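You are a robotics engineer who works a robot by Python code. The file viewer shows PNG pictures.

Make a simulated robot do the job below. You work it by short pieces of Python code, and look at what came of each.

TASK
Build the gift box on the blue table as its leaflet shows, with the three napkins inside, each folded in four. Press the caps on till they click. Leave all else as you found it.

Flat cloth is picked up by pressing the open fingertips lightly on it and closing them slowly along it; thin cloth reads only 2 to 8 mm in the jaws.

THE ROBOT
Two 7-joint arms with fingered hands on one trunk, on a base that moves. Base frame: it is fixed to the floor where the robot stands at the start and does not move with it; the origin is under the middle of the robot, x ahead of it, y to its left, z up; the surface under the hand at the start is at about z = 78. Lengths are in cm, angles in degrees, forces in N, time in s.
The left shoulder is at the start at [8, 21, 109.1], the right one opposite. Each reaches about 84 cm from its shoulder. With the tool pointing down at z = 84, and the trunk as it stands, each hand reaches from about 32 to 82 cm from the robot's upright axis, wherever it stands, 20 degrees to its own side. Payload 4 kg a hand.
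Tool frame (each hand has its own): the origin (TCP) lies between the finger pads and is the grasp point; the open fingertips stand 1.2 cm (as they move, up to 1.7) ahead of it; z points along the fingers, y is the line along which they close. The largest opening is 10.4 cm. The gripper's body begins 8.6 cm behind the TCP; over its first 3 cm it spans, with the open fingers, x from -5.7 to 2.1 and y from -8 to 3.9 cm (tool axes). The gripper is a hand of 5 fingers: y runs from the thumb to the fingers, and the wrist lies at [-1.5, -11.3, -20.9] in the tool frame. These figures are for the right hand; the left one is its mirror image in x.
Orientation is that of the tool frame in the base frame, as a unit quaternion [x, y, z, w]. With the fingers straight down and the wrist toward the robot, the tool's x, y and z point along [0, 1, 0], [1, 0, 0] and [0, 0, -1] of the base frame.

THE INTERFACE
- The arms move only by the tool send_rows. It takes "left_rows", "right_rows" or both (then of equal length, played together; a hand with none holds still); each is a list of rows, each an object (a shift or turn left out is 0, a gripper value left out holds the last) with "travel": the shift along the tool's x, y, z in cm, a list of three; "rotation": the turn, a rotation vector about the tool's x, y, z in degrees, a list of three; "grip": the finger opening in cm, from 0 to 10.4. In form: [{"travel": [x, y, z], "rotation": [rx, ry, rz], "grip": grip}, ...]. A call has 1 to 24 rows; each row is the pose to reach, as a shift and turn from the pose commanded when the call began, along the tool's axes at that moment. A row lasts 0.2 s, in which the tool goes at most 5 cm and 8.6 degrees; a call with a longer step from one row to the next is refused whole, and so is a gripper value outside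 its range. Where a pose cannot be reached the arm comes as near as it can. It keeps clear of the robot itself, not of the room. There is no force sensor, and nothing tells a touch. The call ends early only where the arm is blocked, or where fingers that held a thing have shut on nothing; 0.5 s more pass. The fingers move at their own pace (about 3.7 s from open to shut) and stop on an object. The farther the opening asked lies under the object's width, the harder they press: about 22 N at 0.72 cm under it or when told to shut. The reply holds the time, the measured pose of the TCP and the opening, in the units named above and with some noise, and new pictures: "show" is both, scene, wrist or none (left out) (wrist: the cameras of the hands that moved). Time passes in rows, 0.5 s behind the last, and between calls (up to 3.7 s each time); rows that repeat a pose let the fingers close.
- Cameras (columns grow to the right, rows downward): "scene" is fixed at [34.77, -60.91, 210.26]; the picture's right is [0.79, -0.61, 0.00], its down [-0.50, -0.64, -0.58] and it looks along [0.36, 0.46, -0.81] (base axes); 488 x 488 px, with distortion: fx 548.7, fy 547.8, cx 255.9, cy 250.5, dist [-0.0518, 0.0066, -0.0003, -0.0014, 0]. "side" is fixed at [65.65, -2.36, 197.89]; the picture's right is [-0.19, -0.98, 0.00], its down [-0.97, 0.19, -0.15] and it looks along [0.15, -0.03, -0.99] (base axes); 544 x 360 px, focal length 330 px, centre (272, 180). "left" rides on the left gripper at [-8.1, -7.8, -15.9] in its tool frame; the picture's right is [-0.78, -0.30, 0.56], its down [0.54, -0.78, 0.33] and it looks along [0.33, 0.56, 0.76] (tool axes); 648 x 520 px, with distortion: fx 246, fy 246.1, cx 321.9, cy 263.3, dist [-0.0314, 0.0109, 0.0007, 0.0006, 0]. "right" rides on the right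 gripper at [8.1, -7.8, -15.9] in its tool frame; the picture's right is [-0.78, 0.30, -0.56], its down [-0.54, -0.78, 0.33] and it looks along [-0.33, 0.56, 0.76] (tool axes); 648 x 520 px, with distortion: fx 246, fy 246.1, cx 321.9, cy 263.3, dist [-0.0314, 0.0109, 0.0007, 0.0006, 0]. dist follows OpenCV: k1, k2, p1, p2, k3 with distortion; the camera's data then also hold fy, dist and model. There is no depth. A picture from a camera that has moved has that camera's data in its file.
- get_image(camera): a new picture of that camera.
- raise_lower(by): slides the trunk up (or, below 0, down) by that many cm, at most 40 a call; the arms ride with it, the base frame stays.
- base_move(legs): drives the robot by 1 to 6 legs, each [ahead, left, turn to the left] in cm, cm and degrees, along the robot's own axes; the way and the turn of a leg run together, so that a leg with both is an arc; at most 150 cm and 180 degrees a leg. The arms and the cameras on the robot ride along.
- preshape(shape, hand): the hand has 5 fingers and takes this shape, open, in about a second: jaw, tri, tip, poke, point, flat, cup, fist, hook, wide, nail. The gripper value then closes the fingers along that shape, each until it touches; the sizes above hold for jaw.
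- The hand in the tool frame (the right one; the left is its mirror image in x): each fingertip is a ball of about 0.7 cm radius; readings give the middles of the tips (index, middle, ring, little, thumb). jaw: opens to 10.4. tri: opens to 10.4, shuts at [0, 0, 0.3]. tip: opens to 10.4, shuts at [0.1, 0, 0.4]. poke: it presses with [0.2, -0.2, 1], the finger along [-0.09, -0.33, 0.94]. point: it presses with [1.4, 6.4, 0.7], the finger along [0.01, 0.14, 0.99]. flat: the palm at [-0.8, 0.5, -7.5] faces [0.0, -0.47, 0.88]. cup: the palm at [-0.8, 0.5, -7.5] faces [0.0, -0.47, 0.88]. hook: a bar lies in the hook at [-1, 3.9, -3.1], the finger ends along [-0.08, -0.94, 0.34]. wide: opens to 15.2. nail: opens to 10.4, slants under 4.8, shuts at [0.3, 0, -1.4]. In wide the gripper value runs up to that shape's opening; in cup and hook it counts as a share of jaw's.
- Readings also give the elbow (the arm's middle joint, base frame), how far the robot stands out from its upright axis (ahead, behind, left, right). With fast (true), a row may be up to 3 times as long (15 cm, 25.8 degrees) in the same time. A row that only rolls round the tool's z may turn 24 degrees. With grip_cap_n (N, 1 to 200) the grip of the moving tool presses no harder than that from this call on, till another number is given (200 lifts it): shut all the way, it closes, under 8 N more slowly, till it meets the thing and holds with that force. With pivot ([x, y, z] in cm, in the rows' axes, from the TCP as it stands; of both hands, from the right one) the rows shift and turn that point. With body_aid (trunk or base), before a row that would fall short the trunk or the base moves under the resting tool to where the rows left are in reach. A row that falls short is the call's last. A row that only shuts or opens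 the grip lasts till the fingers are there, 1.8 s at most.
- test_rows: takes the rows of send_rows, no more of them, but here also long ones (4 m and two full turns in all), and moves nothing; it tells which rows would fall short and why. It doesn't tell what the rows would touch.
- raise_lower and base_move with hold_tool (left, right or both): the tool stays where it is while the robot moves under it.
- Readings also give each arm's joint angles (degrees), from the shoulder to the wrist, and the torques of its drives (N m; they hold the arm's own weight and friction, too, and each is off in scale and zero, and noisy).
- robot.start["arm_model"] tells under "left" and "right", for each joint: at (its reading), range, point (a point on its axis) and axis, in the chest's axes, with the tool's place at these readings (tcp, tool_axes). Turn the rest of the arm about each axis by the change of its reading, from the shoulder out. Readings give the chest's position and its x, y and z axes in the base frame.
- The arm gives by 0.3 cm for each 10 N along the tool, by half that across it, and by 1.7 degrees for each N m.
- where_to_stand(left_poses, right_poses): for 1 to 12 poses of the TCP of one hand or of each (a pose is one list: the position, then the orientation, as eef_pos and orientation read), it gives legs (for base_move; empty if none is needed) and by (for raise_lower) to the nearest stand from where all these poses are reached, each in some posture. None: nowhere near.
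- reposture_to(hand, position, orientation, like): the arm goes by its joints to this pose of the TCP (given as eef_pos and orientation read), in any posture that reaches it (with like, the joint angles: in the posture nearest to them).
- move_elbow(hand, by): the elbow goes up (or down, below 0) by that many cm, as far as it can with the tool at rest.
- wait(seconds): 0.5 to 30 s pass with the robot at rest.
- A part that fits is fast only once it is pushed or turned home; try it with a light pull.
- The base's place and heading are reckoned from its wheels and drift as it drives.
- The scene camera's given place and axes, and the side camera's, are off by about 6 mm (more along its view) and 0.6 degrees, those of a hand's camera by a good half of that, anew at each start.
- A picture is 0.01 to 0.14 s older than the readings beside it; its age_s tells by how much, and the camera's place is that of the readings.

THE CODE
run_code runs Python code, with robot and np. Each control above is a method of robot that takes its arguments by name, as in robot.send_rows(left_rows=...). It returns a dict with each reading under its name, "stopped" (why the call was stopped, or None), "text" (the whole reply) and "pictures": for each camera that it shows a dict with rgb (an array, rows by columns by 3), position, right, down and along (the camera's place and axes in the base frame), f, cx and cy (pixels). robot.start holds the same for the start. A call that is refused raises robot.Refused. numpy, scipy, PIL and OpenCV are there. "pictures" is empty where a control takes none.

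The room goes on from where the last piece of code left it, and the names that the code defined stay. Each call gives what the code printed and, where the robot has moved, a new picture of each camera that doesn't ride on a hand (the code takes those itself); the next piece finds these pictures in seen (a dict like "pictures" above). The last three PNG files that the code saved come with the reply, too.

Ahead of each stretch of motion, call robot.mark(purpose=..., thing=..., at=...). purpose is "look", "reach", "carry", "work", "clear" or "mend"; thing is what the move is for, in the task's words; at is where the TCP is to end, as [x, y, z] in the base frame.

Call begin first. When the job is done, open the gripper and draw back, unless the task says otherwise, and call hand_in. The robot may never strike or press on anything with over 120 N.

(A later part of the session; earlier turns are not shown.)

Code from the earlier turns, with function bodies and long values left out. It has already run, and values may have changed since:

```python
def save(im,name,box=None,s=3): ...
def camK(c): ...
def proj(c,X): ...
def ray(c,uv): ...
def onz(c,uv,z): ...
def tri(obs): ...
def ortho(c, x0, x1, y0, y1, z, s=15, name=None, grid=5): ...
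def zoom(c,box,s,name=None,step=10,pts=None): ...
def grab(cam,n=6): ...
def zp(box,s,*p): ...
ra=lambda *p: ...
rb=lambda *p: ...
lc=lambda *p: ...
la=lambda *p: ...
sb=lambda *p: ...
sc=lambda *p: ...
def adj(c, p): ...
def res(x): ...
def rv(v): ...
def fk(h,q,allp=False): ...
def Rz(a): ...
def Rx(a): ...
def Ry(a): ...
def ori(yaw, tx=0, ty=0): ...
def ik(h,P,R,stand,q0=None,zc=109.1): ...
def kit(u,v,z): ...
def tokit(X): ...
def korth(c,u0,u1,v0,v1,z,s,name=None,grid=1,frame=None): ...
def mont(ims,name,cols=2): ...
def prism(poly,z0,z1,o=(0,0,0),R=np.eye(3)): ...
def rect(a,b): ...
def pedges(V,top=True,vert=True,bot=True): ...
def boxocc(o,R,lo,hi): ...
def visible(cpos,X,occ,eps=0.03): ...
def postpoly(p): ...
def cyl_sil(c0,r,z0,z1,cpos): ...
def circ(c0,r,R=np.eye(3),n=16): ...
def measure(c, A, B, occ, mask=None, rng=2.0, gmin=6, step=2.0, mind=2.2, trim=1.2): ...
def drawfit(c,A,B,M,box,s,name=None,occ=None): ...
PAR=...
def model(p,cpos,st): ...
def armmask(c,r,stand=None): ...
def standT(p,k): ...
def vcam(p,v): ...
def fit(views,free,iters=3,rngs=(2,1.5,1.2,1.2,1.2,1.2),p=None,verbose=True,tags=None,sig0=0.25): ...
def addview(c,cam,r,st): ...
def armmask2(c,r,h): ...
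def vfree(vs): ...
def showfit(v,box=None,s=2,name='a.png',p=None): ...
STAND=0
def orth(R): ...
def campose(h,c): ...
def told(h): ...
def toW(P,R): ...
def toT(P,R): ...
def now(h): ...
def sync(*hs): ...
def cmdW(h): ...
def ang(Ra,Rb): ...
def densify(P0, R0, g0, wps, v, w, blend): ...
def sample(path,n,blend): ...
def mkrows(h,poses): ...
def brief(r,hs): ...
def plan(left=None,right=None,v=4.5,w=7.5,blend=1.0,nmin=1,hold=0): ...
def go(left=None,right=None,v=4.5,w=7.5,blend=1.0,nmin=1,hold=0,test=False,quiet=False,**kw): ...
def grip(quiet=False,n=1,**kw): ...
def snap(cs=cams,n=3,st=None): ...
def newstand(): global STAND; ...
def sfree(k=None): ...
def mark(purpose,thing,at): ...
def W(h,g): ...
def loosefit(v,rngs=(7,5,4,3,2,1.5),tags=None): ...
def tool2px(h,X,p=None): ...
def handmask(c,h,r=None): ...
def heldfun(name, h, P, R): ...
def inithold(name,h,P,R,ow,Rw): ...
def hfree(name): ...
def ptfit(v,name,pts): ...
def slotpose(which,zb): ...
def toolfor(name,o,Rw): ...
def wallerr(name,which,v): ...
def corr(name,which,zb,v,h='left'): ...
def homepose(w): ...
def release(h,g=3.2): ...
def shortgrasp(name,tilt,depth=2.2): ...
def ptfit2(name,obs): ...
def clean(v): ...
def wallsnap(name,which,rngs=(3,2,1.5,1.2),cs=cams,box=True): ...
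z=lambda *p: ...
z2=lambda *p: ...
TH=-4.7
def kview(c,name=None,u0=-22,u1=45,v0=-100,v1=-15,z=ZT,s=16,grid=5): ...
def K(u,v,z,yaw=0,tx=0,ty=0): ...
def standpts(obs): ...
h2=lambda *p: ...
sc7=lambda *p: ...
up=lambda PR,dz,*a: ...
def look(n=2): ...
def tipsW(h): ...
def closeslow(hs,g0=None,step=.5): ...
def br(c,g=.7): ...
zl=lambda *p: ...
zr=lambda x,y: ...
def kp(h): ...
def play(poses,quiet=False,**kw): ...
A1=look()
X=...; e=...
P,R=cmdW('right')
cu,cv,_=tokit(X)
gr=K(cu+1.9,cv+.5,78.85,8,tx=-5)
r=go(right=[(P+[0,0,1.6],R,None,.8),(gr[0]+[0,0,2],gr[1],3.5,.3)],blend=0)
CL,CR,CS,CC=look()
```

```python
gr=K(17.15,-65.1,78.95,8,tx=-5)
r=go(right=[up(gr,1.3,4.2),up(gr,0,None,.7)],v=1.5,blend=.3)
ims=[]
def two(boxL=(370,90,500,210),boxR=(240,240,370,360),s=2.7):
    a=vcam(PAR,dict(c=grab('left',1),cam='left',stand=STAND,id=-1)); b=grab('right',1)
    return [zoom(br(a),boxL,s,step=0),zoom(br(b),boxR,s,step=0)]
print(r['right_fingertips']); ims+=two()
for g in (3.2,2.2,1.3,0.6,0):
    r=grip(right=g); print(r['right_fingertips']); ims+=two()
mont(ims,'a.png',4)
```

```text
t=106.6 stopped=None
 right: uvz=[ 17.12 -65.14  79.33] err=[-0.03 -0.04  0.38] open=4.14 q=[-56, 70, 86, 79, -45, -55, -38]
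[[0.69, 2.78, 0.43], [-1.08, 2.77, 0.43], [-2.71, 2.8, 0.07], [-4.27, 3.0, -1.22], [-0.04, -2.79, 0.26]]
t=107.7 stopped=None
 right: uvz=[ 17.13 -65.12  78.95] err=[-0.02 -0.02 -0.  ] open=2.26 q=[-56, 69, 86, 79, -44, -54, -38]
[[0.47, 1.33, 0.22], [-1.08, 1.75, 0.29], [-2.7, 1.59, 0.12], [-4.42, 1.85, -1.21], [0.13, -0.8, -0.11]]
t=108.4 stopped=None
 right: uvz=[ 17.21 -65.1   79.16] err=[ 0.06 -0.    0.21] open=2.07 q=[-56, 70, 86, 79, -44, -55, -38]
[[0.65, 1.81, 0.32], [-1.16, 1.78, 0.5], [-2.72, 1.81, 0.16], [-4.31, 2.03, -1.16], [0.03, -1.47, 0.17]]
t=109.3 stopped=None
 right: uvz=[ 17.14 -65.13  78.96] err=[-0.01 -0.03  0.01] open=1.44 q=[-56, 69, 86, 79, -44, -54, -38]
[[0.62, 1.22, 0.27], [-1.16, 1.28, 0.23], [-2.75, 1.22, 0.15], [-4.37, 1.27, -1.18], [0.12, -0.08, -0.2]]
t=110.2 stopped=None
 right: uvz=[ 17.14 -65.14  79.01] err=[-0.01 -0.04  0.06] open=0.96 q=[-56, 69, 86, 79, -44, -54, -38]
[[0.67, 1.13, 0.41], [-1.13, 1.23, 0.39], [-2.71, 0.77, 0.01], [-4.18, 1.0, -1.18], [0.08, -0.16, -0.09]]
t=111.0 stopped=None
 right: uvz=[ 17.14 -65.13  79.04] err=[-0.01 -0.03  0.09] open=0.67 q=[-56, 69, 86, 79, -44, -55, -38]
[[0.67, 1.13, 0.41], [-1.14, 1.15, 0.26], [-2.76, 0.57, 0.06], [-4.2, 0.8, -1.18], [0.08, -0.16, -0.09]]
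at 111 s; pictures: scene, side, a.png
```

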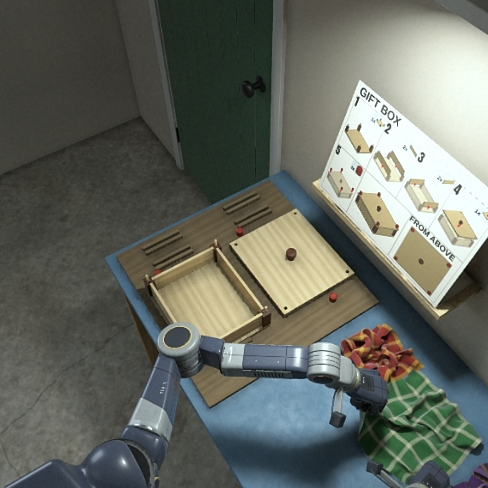

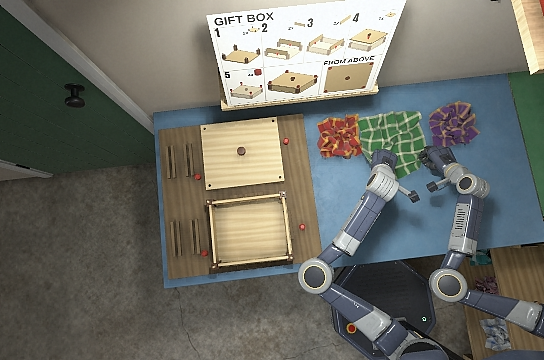

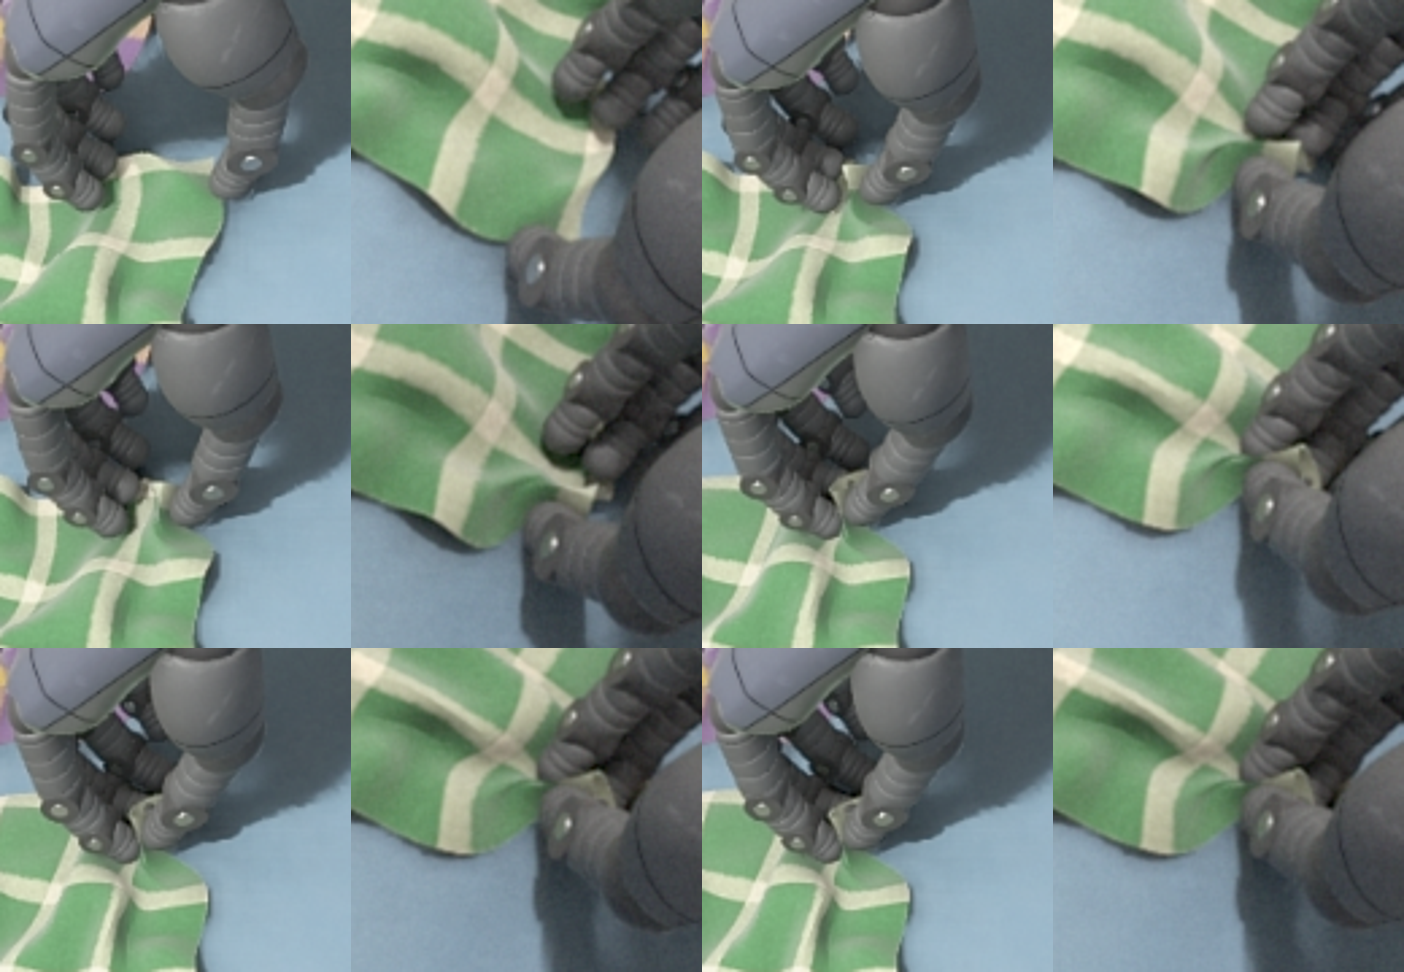

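```python
mark('work','green napkin',kit(10,-46,98))
r=go(left=[W('left',None),K(13,-46,91,-30),K(9,-46,98,-25)],right=[W('right',None),K(17,-65.1,82,8,tx=-5)+(None,1.),K(14,-66,90,10),K(9,-67,98,10)],v=2.5)
print(r['left_fingertips'],r['right_fingertips'])
CL,CR,CS,CC=look()
save(br(CL),'a.png',None,1.8);save(br(CR),'b.png',None,1.8);zoom(CC,(300,300,488,488),5,'c.png')
```

```text
t=114.4 stopped=None
 left: uvz=[  9.02 -46.06  98.  ] err=[ 0.02 -0.06 -0.  ] open=0.37 q=[43, 93, -71, 95, 78, -76, 28]
 right: uvz=[  8.98 -67.02  97.97] err=[-0.02 -0.02 -0.03] open=0.63 q=[-61, 91, 69, 96, -67, -84, -42]
[[-0.87, 0.82, 0.37], [0.91, 0.31, 0.08], [2.53, -0.5, -6.47], [3.77, -0.61, -7.1], [-0.21, -0.06, -0.01]] [[0.47, 1.18, 0.37], [-1.11, 1.13, 0.33], [-2.63, 0.49, 0.0], [-4.23, 0.65, -1.19], [0.08, -0.16, -0.09]]
at 115 s; pictures: scene, side, a.png, b.png, c.png
```

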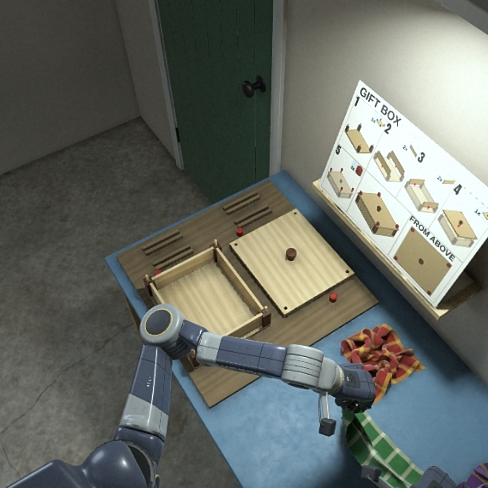

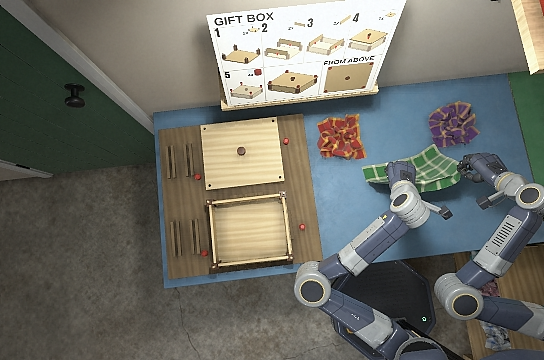

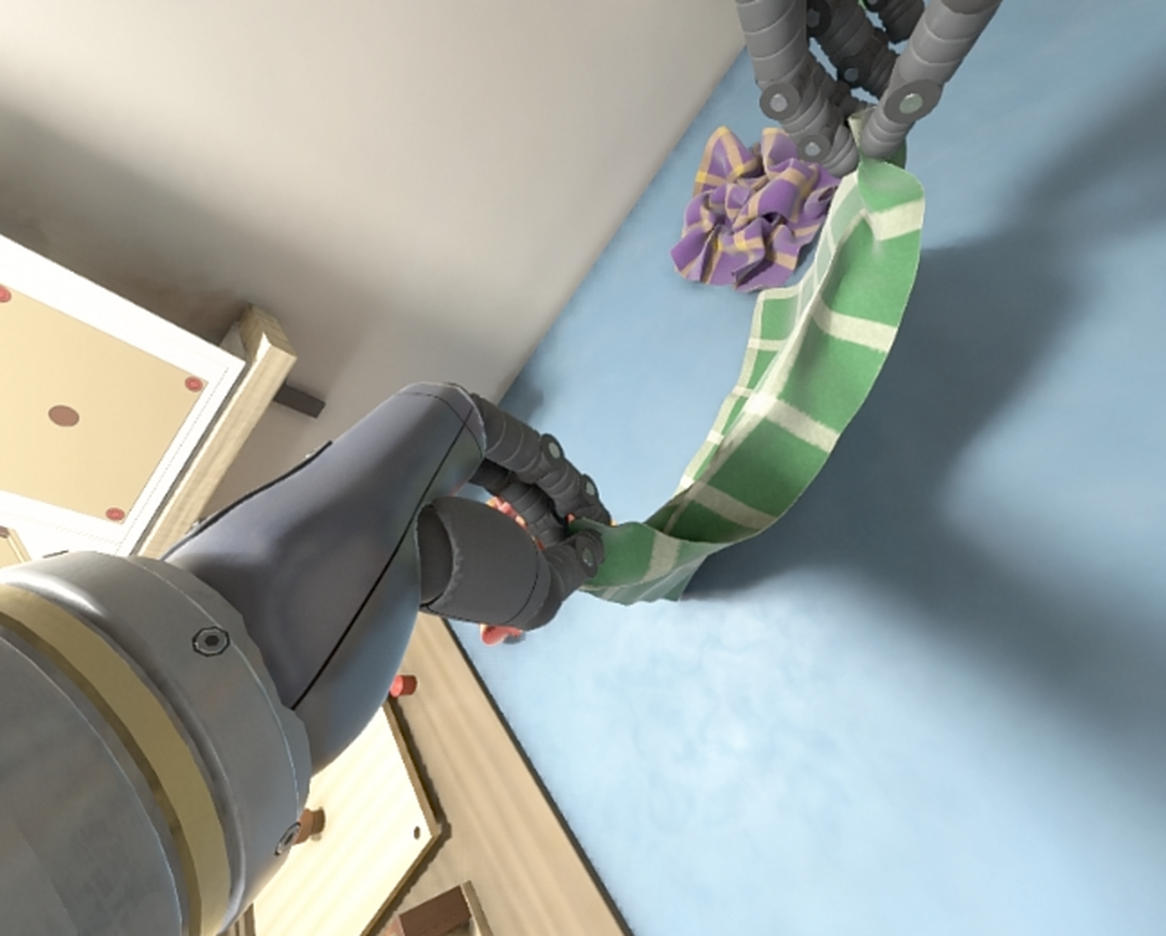

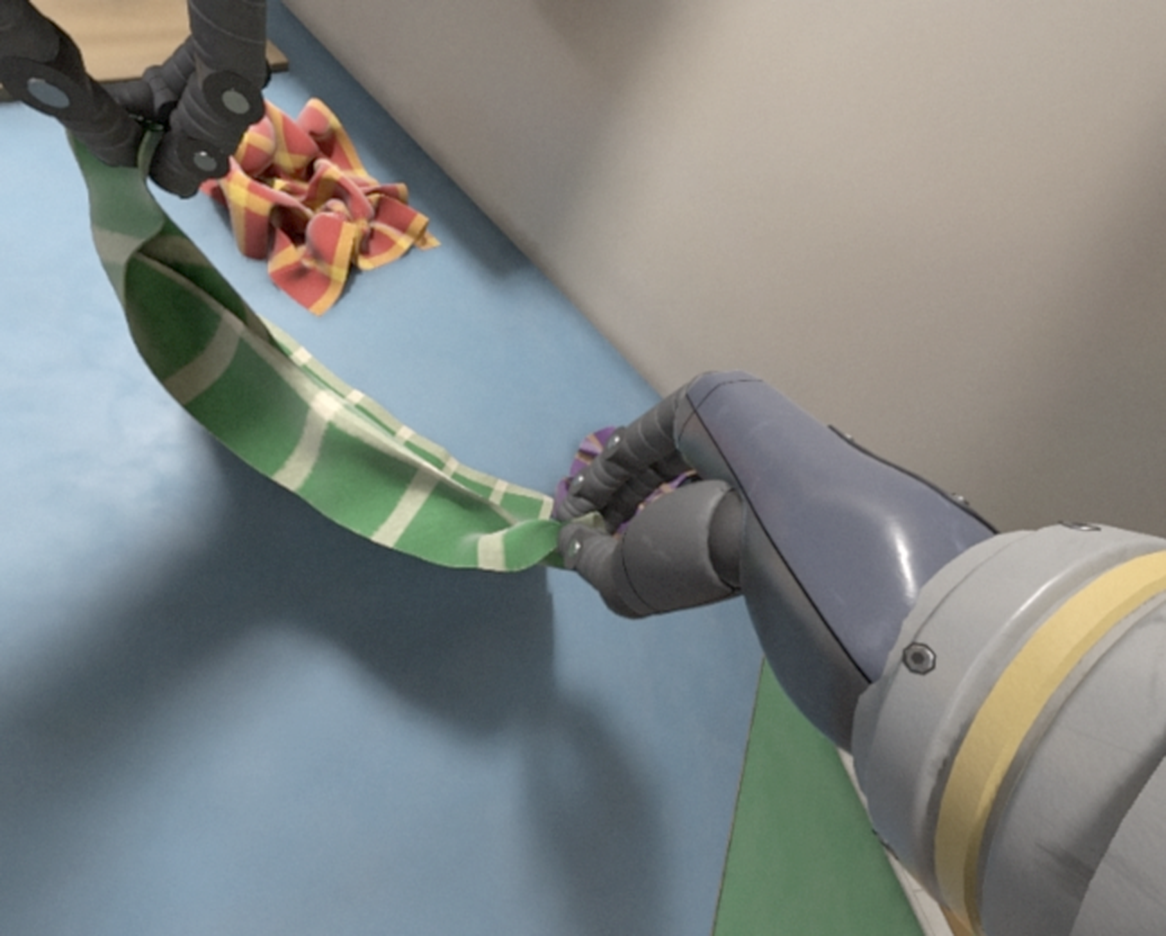

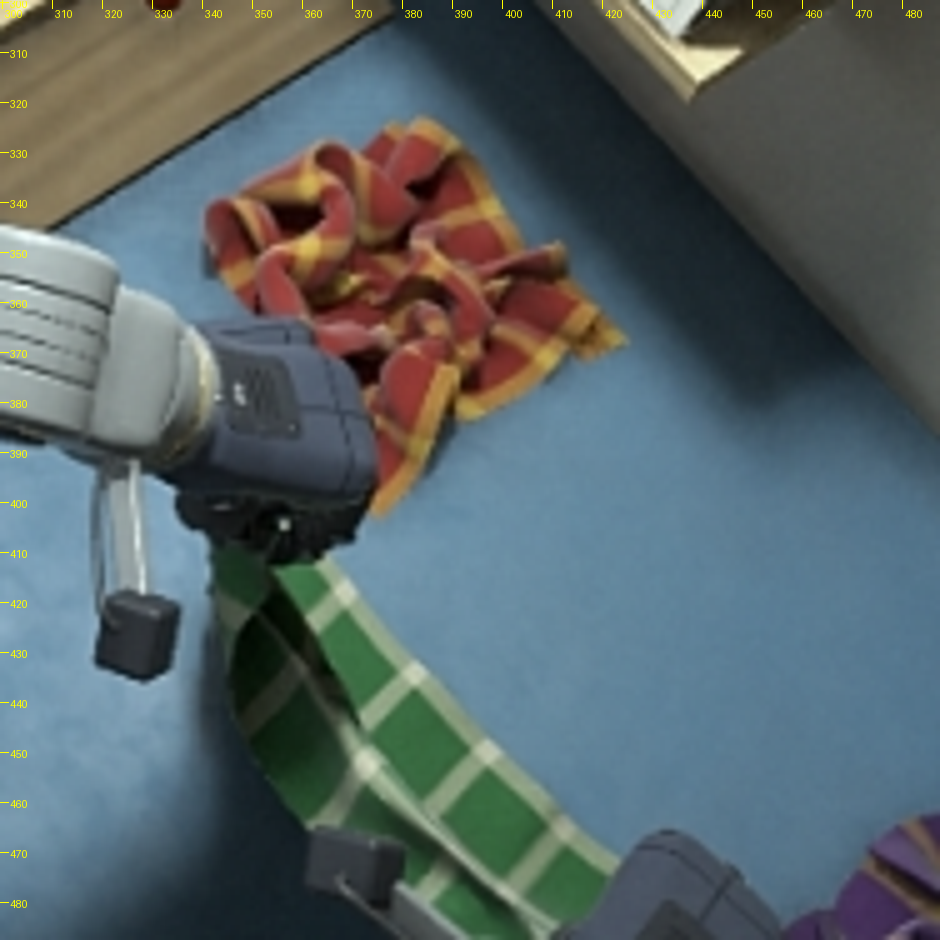

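```python
mont([kview(c,None,-5,30,-80,-35,78.2,15) for c in (CL,CR,CS,CC)],'c.png')
hl=lambda *p:zp((0,0),1.8,*p)
pts=[]
for n,a,b in [('s1',(655,578),(100,250)),('s2',(762,535),(175,397)),('s3',(830,452),(283,485)),('s4',(888,345),(381,544)),('s5',(922,212),(491,569))]:
    X,e=tri([(CL,hl(*a)),(CR,hl(*b))]); pts.append(X); print(n,tokit(X),e)
print(np.linalg.norm(np.diff(pts,axis=0),axis=1))
```

```text
s1 [  7.08 -46.62  94.79] [0.13, 0.13]
s2 [  5.24 -51.13  92.24] [0.09, 0.09]
s3 [  5.26 -56.28  91.53] [0.07, 0.07]
s4 [  5.31 -61.11  93.52] [0.13, 0.13]
s5 [  6.24 -65.01  96.72] [0.1, 0.1]
[5.5  5.19 5.23 5.13]
at 115 s; pictures: c.png
```

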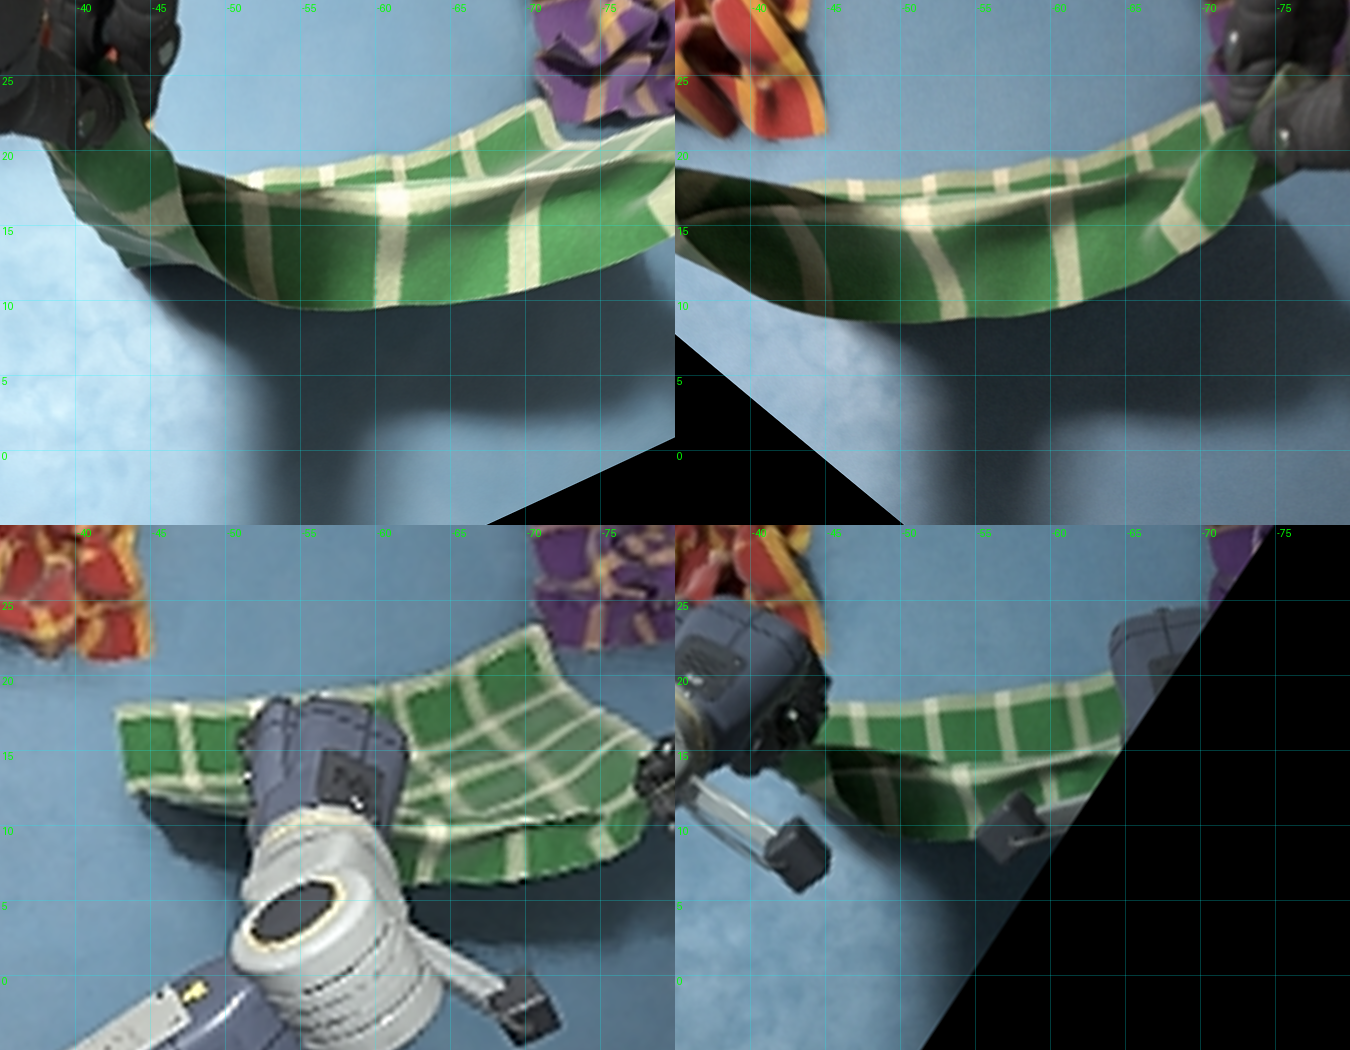

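```python
VC=-56.0
wl=[K(3,VC+12.6,106,-15,tx=-8),K(-5,VC+13.3,109.5,-10,tx=-15)]; wr=[K(3,VC-12.6,106,8,tx=-8),K(-5,VC-13.3,109.5,5,tx=-15)]
mark('work','green napkin',wl[-1][0])
go(left=wl,right=wr,v=2.5,test=True)
r=go(left=wl,right=wr,v=2.5)
CL,CR,CS,CC=look()
save(br(CL),'a.png',None,1.8);save(br(CR),'b.png',None,1.8);zoom(CC,(200,300,450,488),5,'c.png')
```

```text
8 rows; every row is in reach
left fingertips at the last pose, as now bent (base frame): [[61.3, -39.4, 109.5], [61.1, -37.5, 109.7], [59.2, -35.3, 115.9], [59.2, -34.1, 116.4], [60.4, -38.4, 109.7]]
right fingertips at the last pose, as now bent (base frame): [[59.4, -64.3, 109.4], [59.3, -65.9, 109.3], [58.6, -67.5, 109.6], [58.5, -69.0, 110.8], [58.0, -64.7, 109.5]]
t=116.7 stopped=None
 left: uvz=[ -5.01 -42.8  109.54] err=[-0.01 -0.1   0.04] open=0.33 q=[56, 99, -39, 125, 81, -100, 57]
 right: uvz=[ -5.02 -69.12 109.39] err=[-0.02  0.18 -0.11] open=0.59 q=[-76, 93, 37, 123, -80, -99, -46]
at 117 s; pictures: scene, side, a.png, b.png, c.png
```

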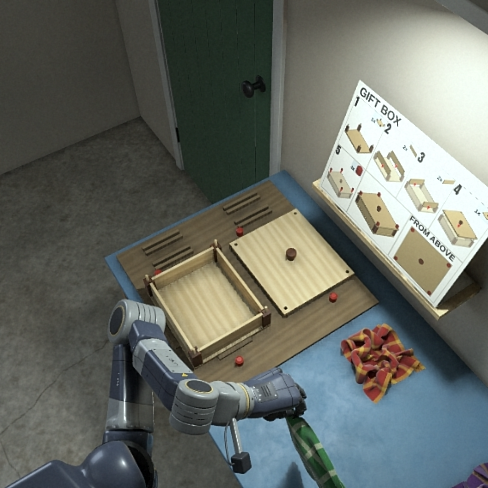

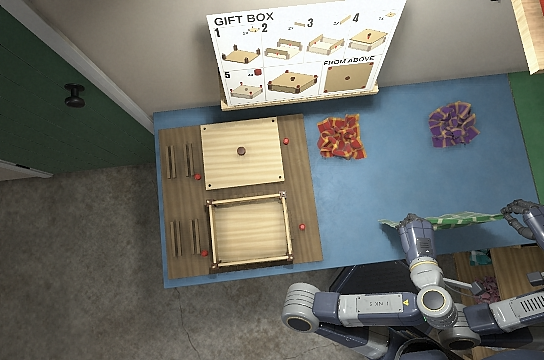

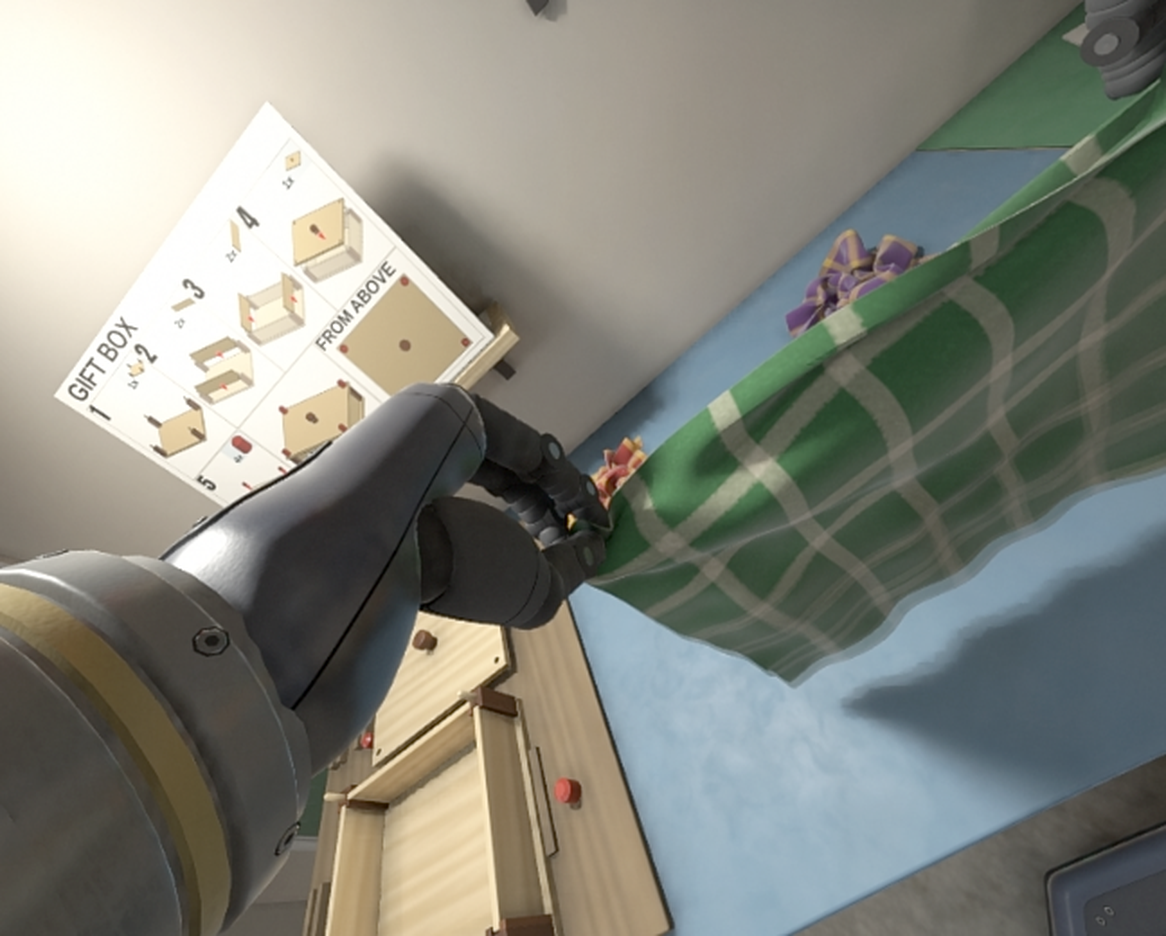

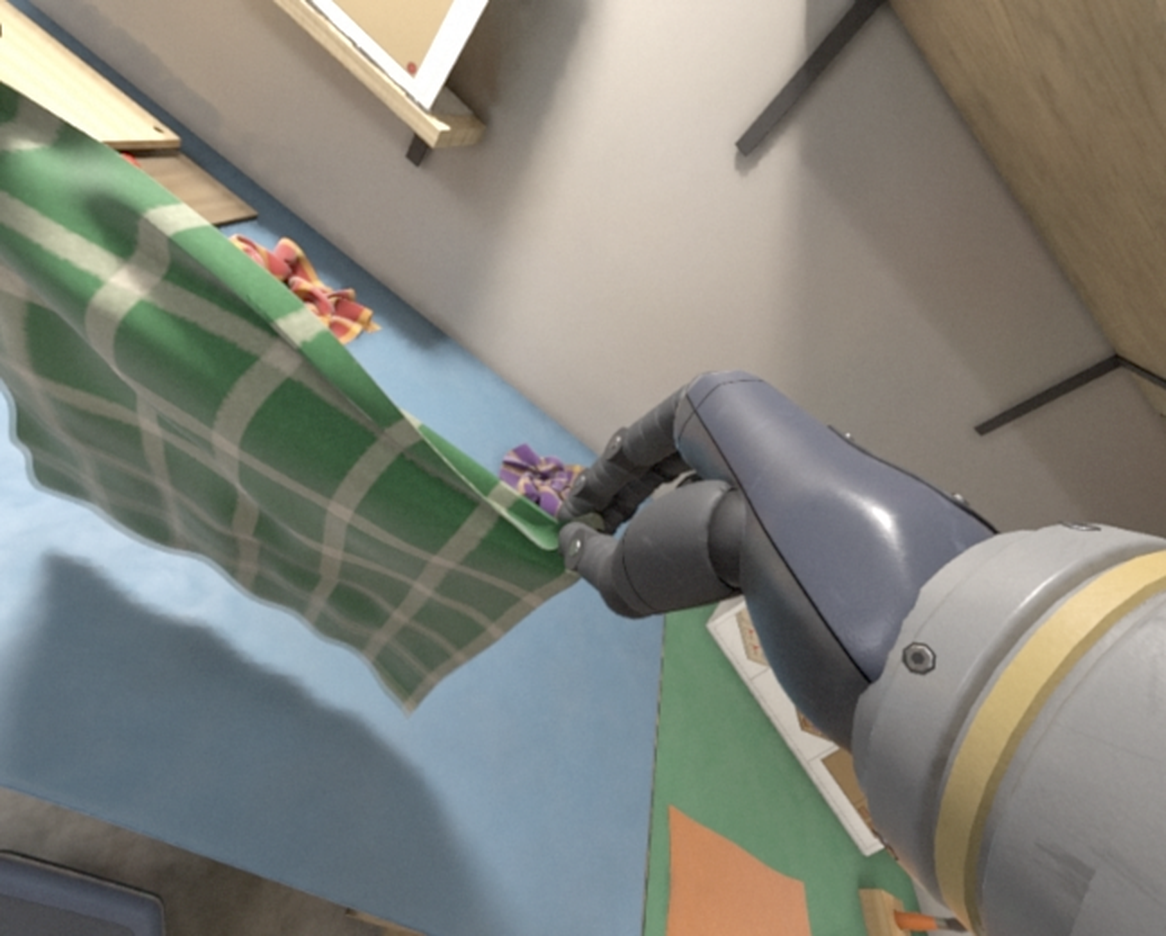

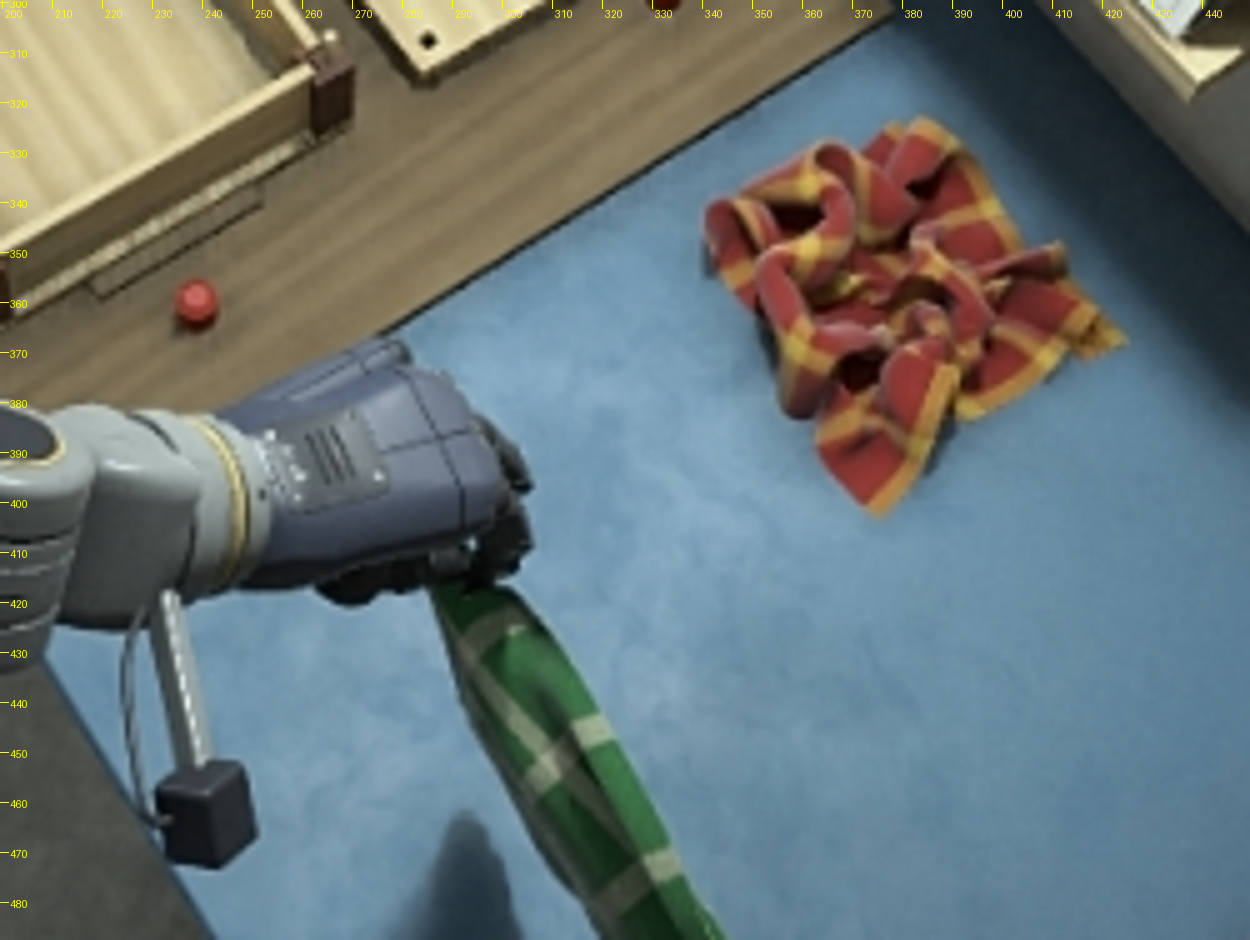

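```python
def onu(c,uv,u):
    t,d=ray(c,uv); a=tokit(t); b=d@Rz(TH); return a+b*(u-a[0])/b[0]
zoom(CS,(360,180,544,250),7,'a.png')
for c,p in ((CL,(793,688)),(CR,(408,713)),(CR,(35,485)),(CL,(900,600)),(CL,(1100,492))):
    print([onu(c,hl(*p),u).round(1) for u in (-6,-5,-4)])
print(tri([(CL,hl(793,688)),(CS,np.array([379.5,221.5]))]))
X,e=tri([(CL,hl(793,688)),(CS,np.array([379.5,221.5]))]);print(tokit(X))
```

```text
[array([ -6. , -43.6,  85.7]), array([ -5. , -43.2,  82.6]), array([ -4. , -42.8,  79.5])]
[array([ -6. , -72.6,  83.7]), array([ -5. , -73.4,  80.4]), array([ -4. , -74.3,  77.2])]
[array([ -6. , -45.8,  88.6]), array([ -5. , -44.4,  85.8]), array([ -4., -43.,  83.])]
[array([ -6. , -53.2,  88.5]), array([ -5. , -53.5,  85.6]), array([ -4. , -53.9,  82.8])]
[array([ -6. , -67.2,  85.1]), array([ -5. , -68.7,  82. ]), array([ -4. , -70.2,  78.9])]
(array([ 61.53, -38.74,  82.2 ]), [1.32, 1.32])
[ -3.73 -43.85  82.2 ]
at 117 s; pictures: a.png
```

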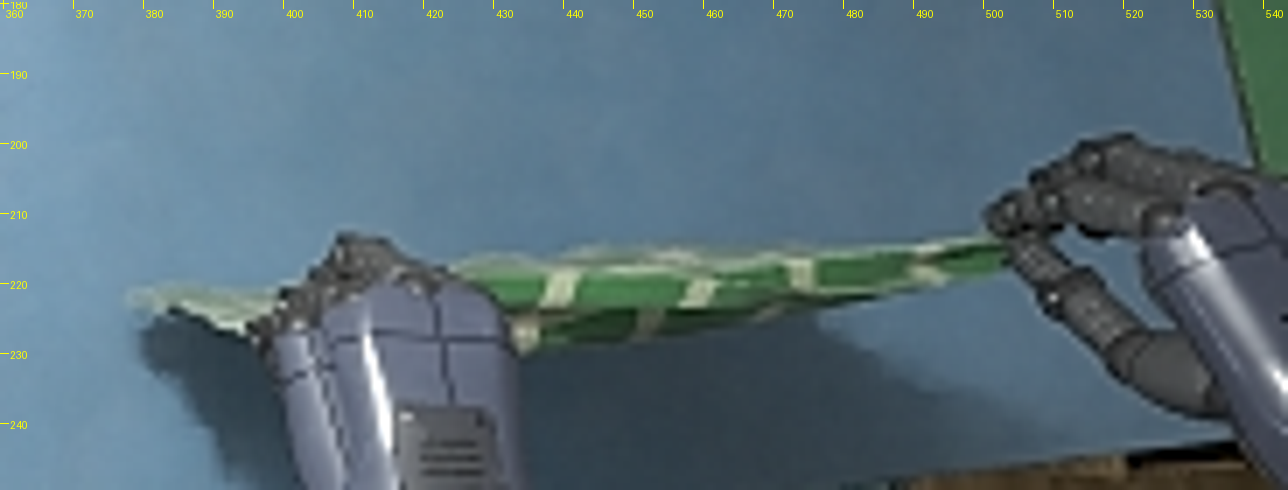

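```python
path=[(0,107,-13),(6,102.5,-10),(12,97,-6),(17.5,91.5,-3)]
wl=[K(u,VC+13.3,z,-10,tx=t) for u,z,t in path]; wr=[K(u,VC-13.3,z-1.5,5,tx=t) for u,z,t in path]
mark('work','green napkin',wl[-1][0])
r=go(left=wl,right=wr,v=2.2)
CL,CR,CS,CC=look()
mont([kview(c,None,-12,26,-80,-35,78.2,15) for c in (CL,CR,CS,CC)],'c.png')
save(br(CL),'a.png',None,1.8)
```

```text
t=120.5 stopped=None
 left: uvz=[ 17.35 -42.92  91.72] err=[-0.15 -0.22  0.22] open=0.15 q=[38, 81, -72, 83, 57, -72, 33]
 right: uvz=[ 17.37 -69.06  90.09] err=[-0.13  0.24  0.09] open=0.59 q=[-50, 78, 71, 82, -53, -72, -34]
at 121 s; pictures: scene, side, c.png, a.png
```

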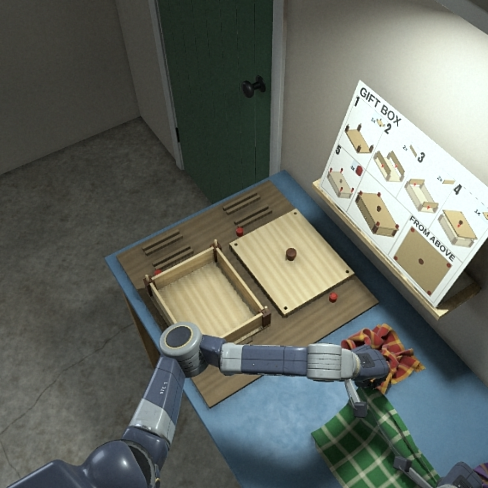

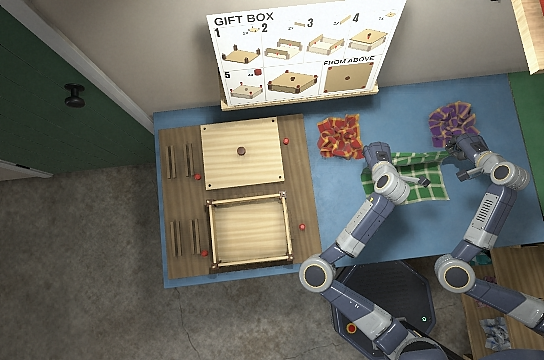

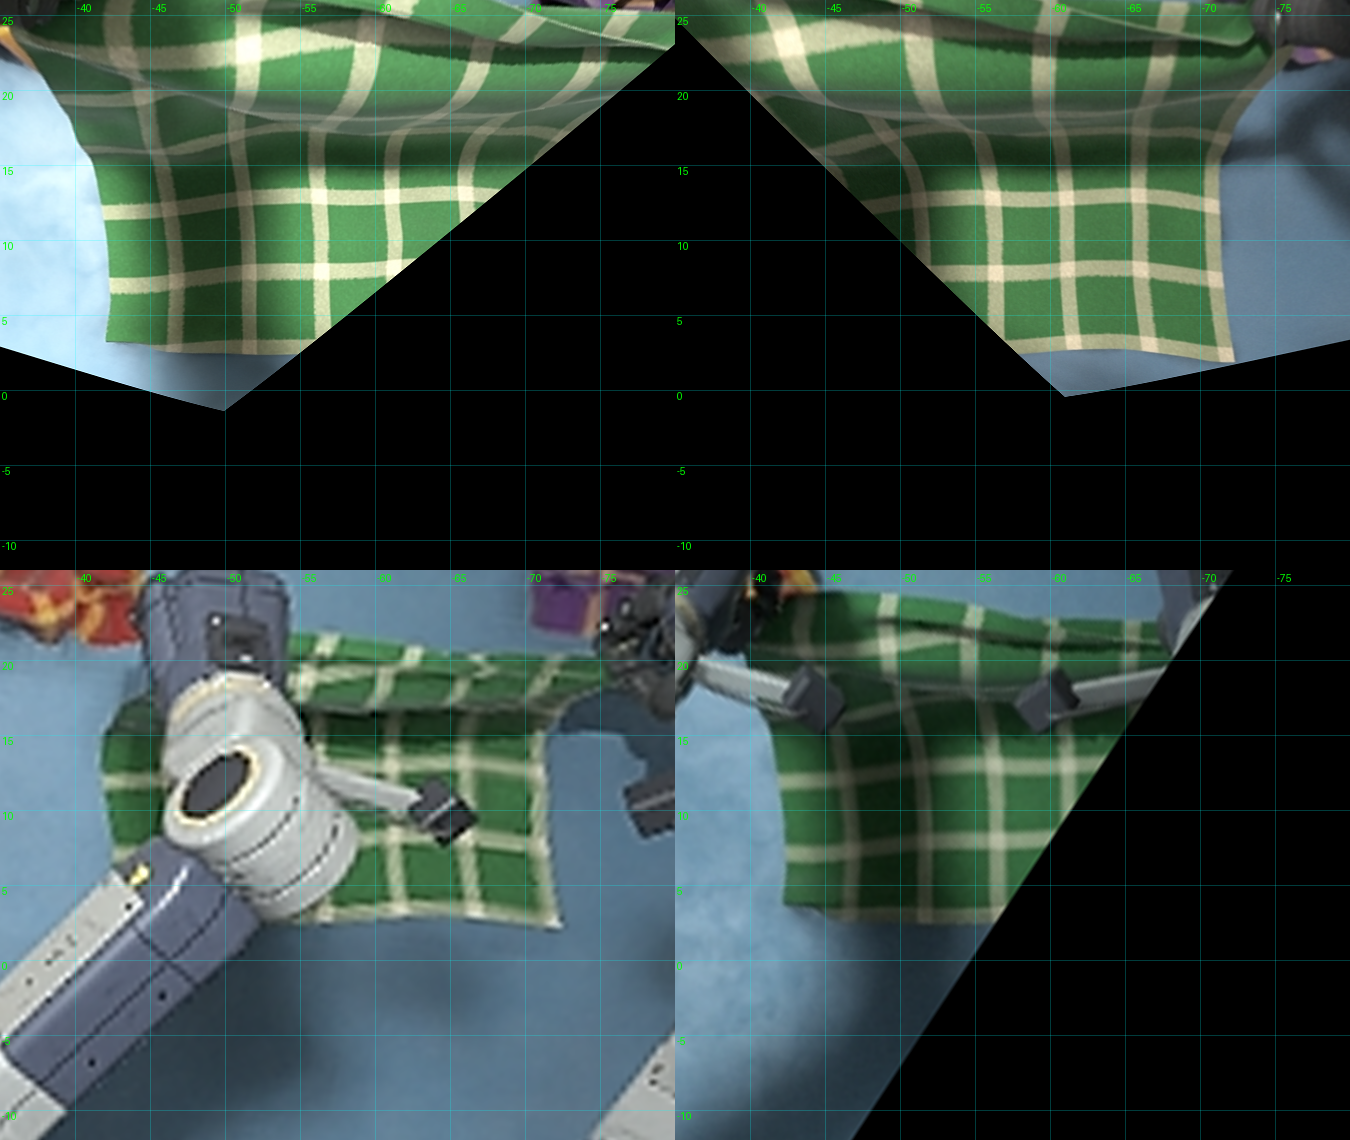

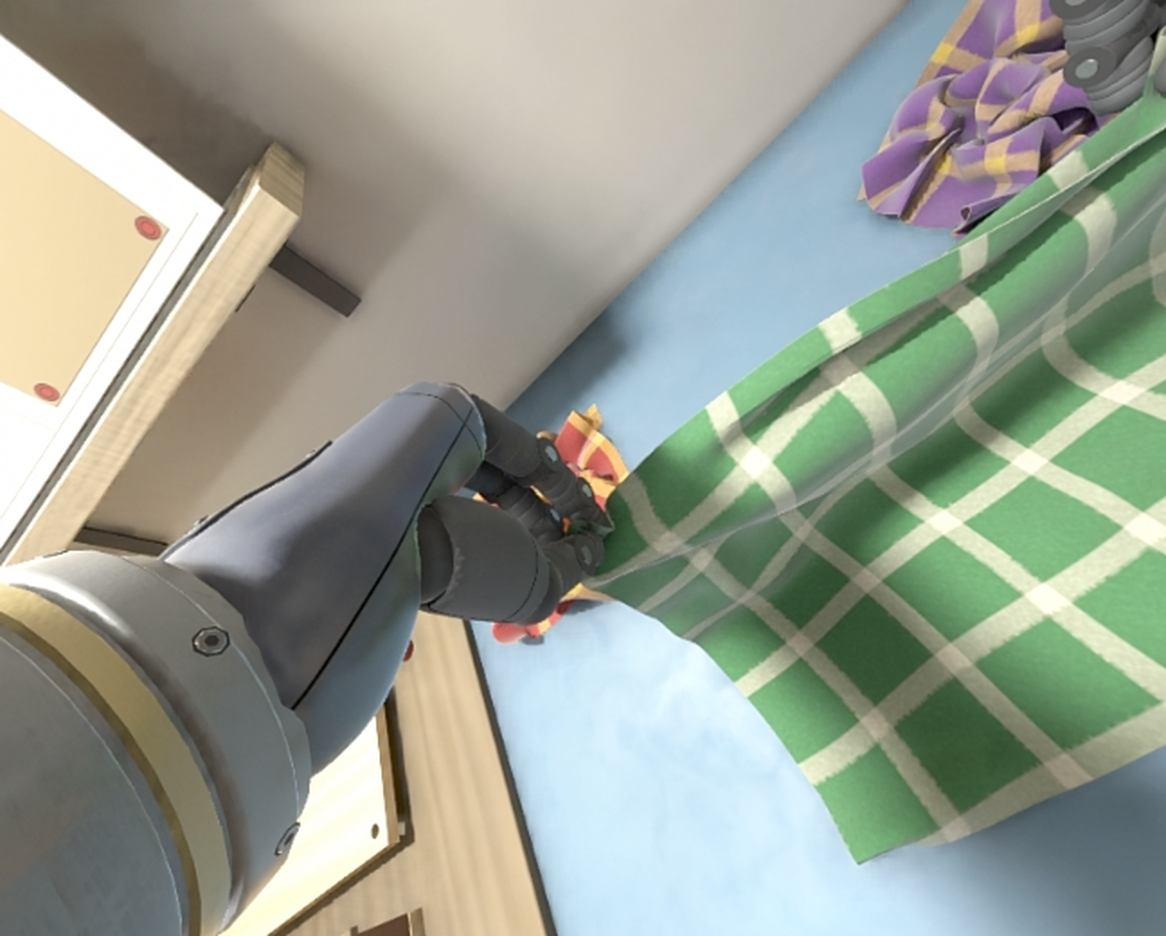

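```python
wl=[K(14.5,VC+13.2,90.3,-10,tx=-3),K(9,VC+13.1,86.5,-10,tx=-3),K(5,VC+13,82,-10,tx=-3)]
wr=[K(14.5,VC-13.3,88.8,5,tx=-3),K(10,VC-13.5,85.3,5,tx=-3),K(6.5,VC-13.7,81.7,5,tx=-3)]
mark('work','green napkin',wl[-1][0])
r=go(left=wl,right=wr,v=2.0)
CL,CR,CS,CC=look()
mont([kview(c,None,-8,26,-80,-35,78.4,15) for c in (CL,CR,CS,CC)],'c.png')
save(br(CL),'a.png',None,1.8);save(br(CR),'b.png',None,1.8)
```

```text
t=122.8 stopped=None
 left: uvz=[  4.91 -43.25  82.28] err=[-0.09 -0.25  0.28] open=0.15 q=[54, 67, -88, 112, 40, -72, 48]
 right: uvz=[  6.4  -69.51  81.85] err=[-0.1   0.19  0.15] open=0.59 q=[-69, 64, 85, 107, -40, -71, -42]
at 123 s; pictures: scene, side, c.png, a.png, b.png
```

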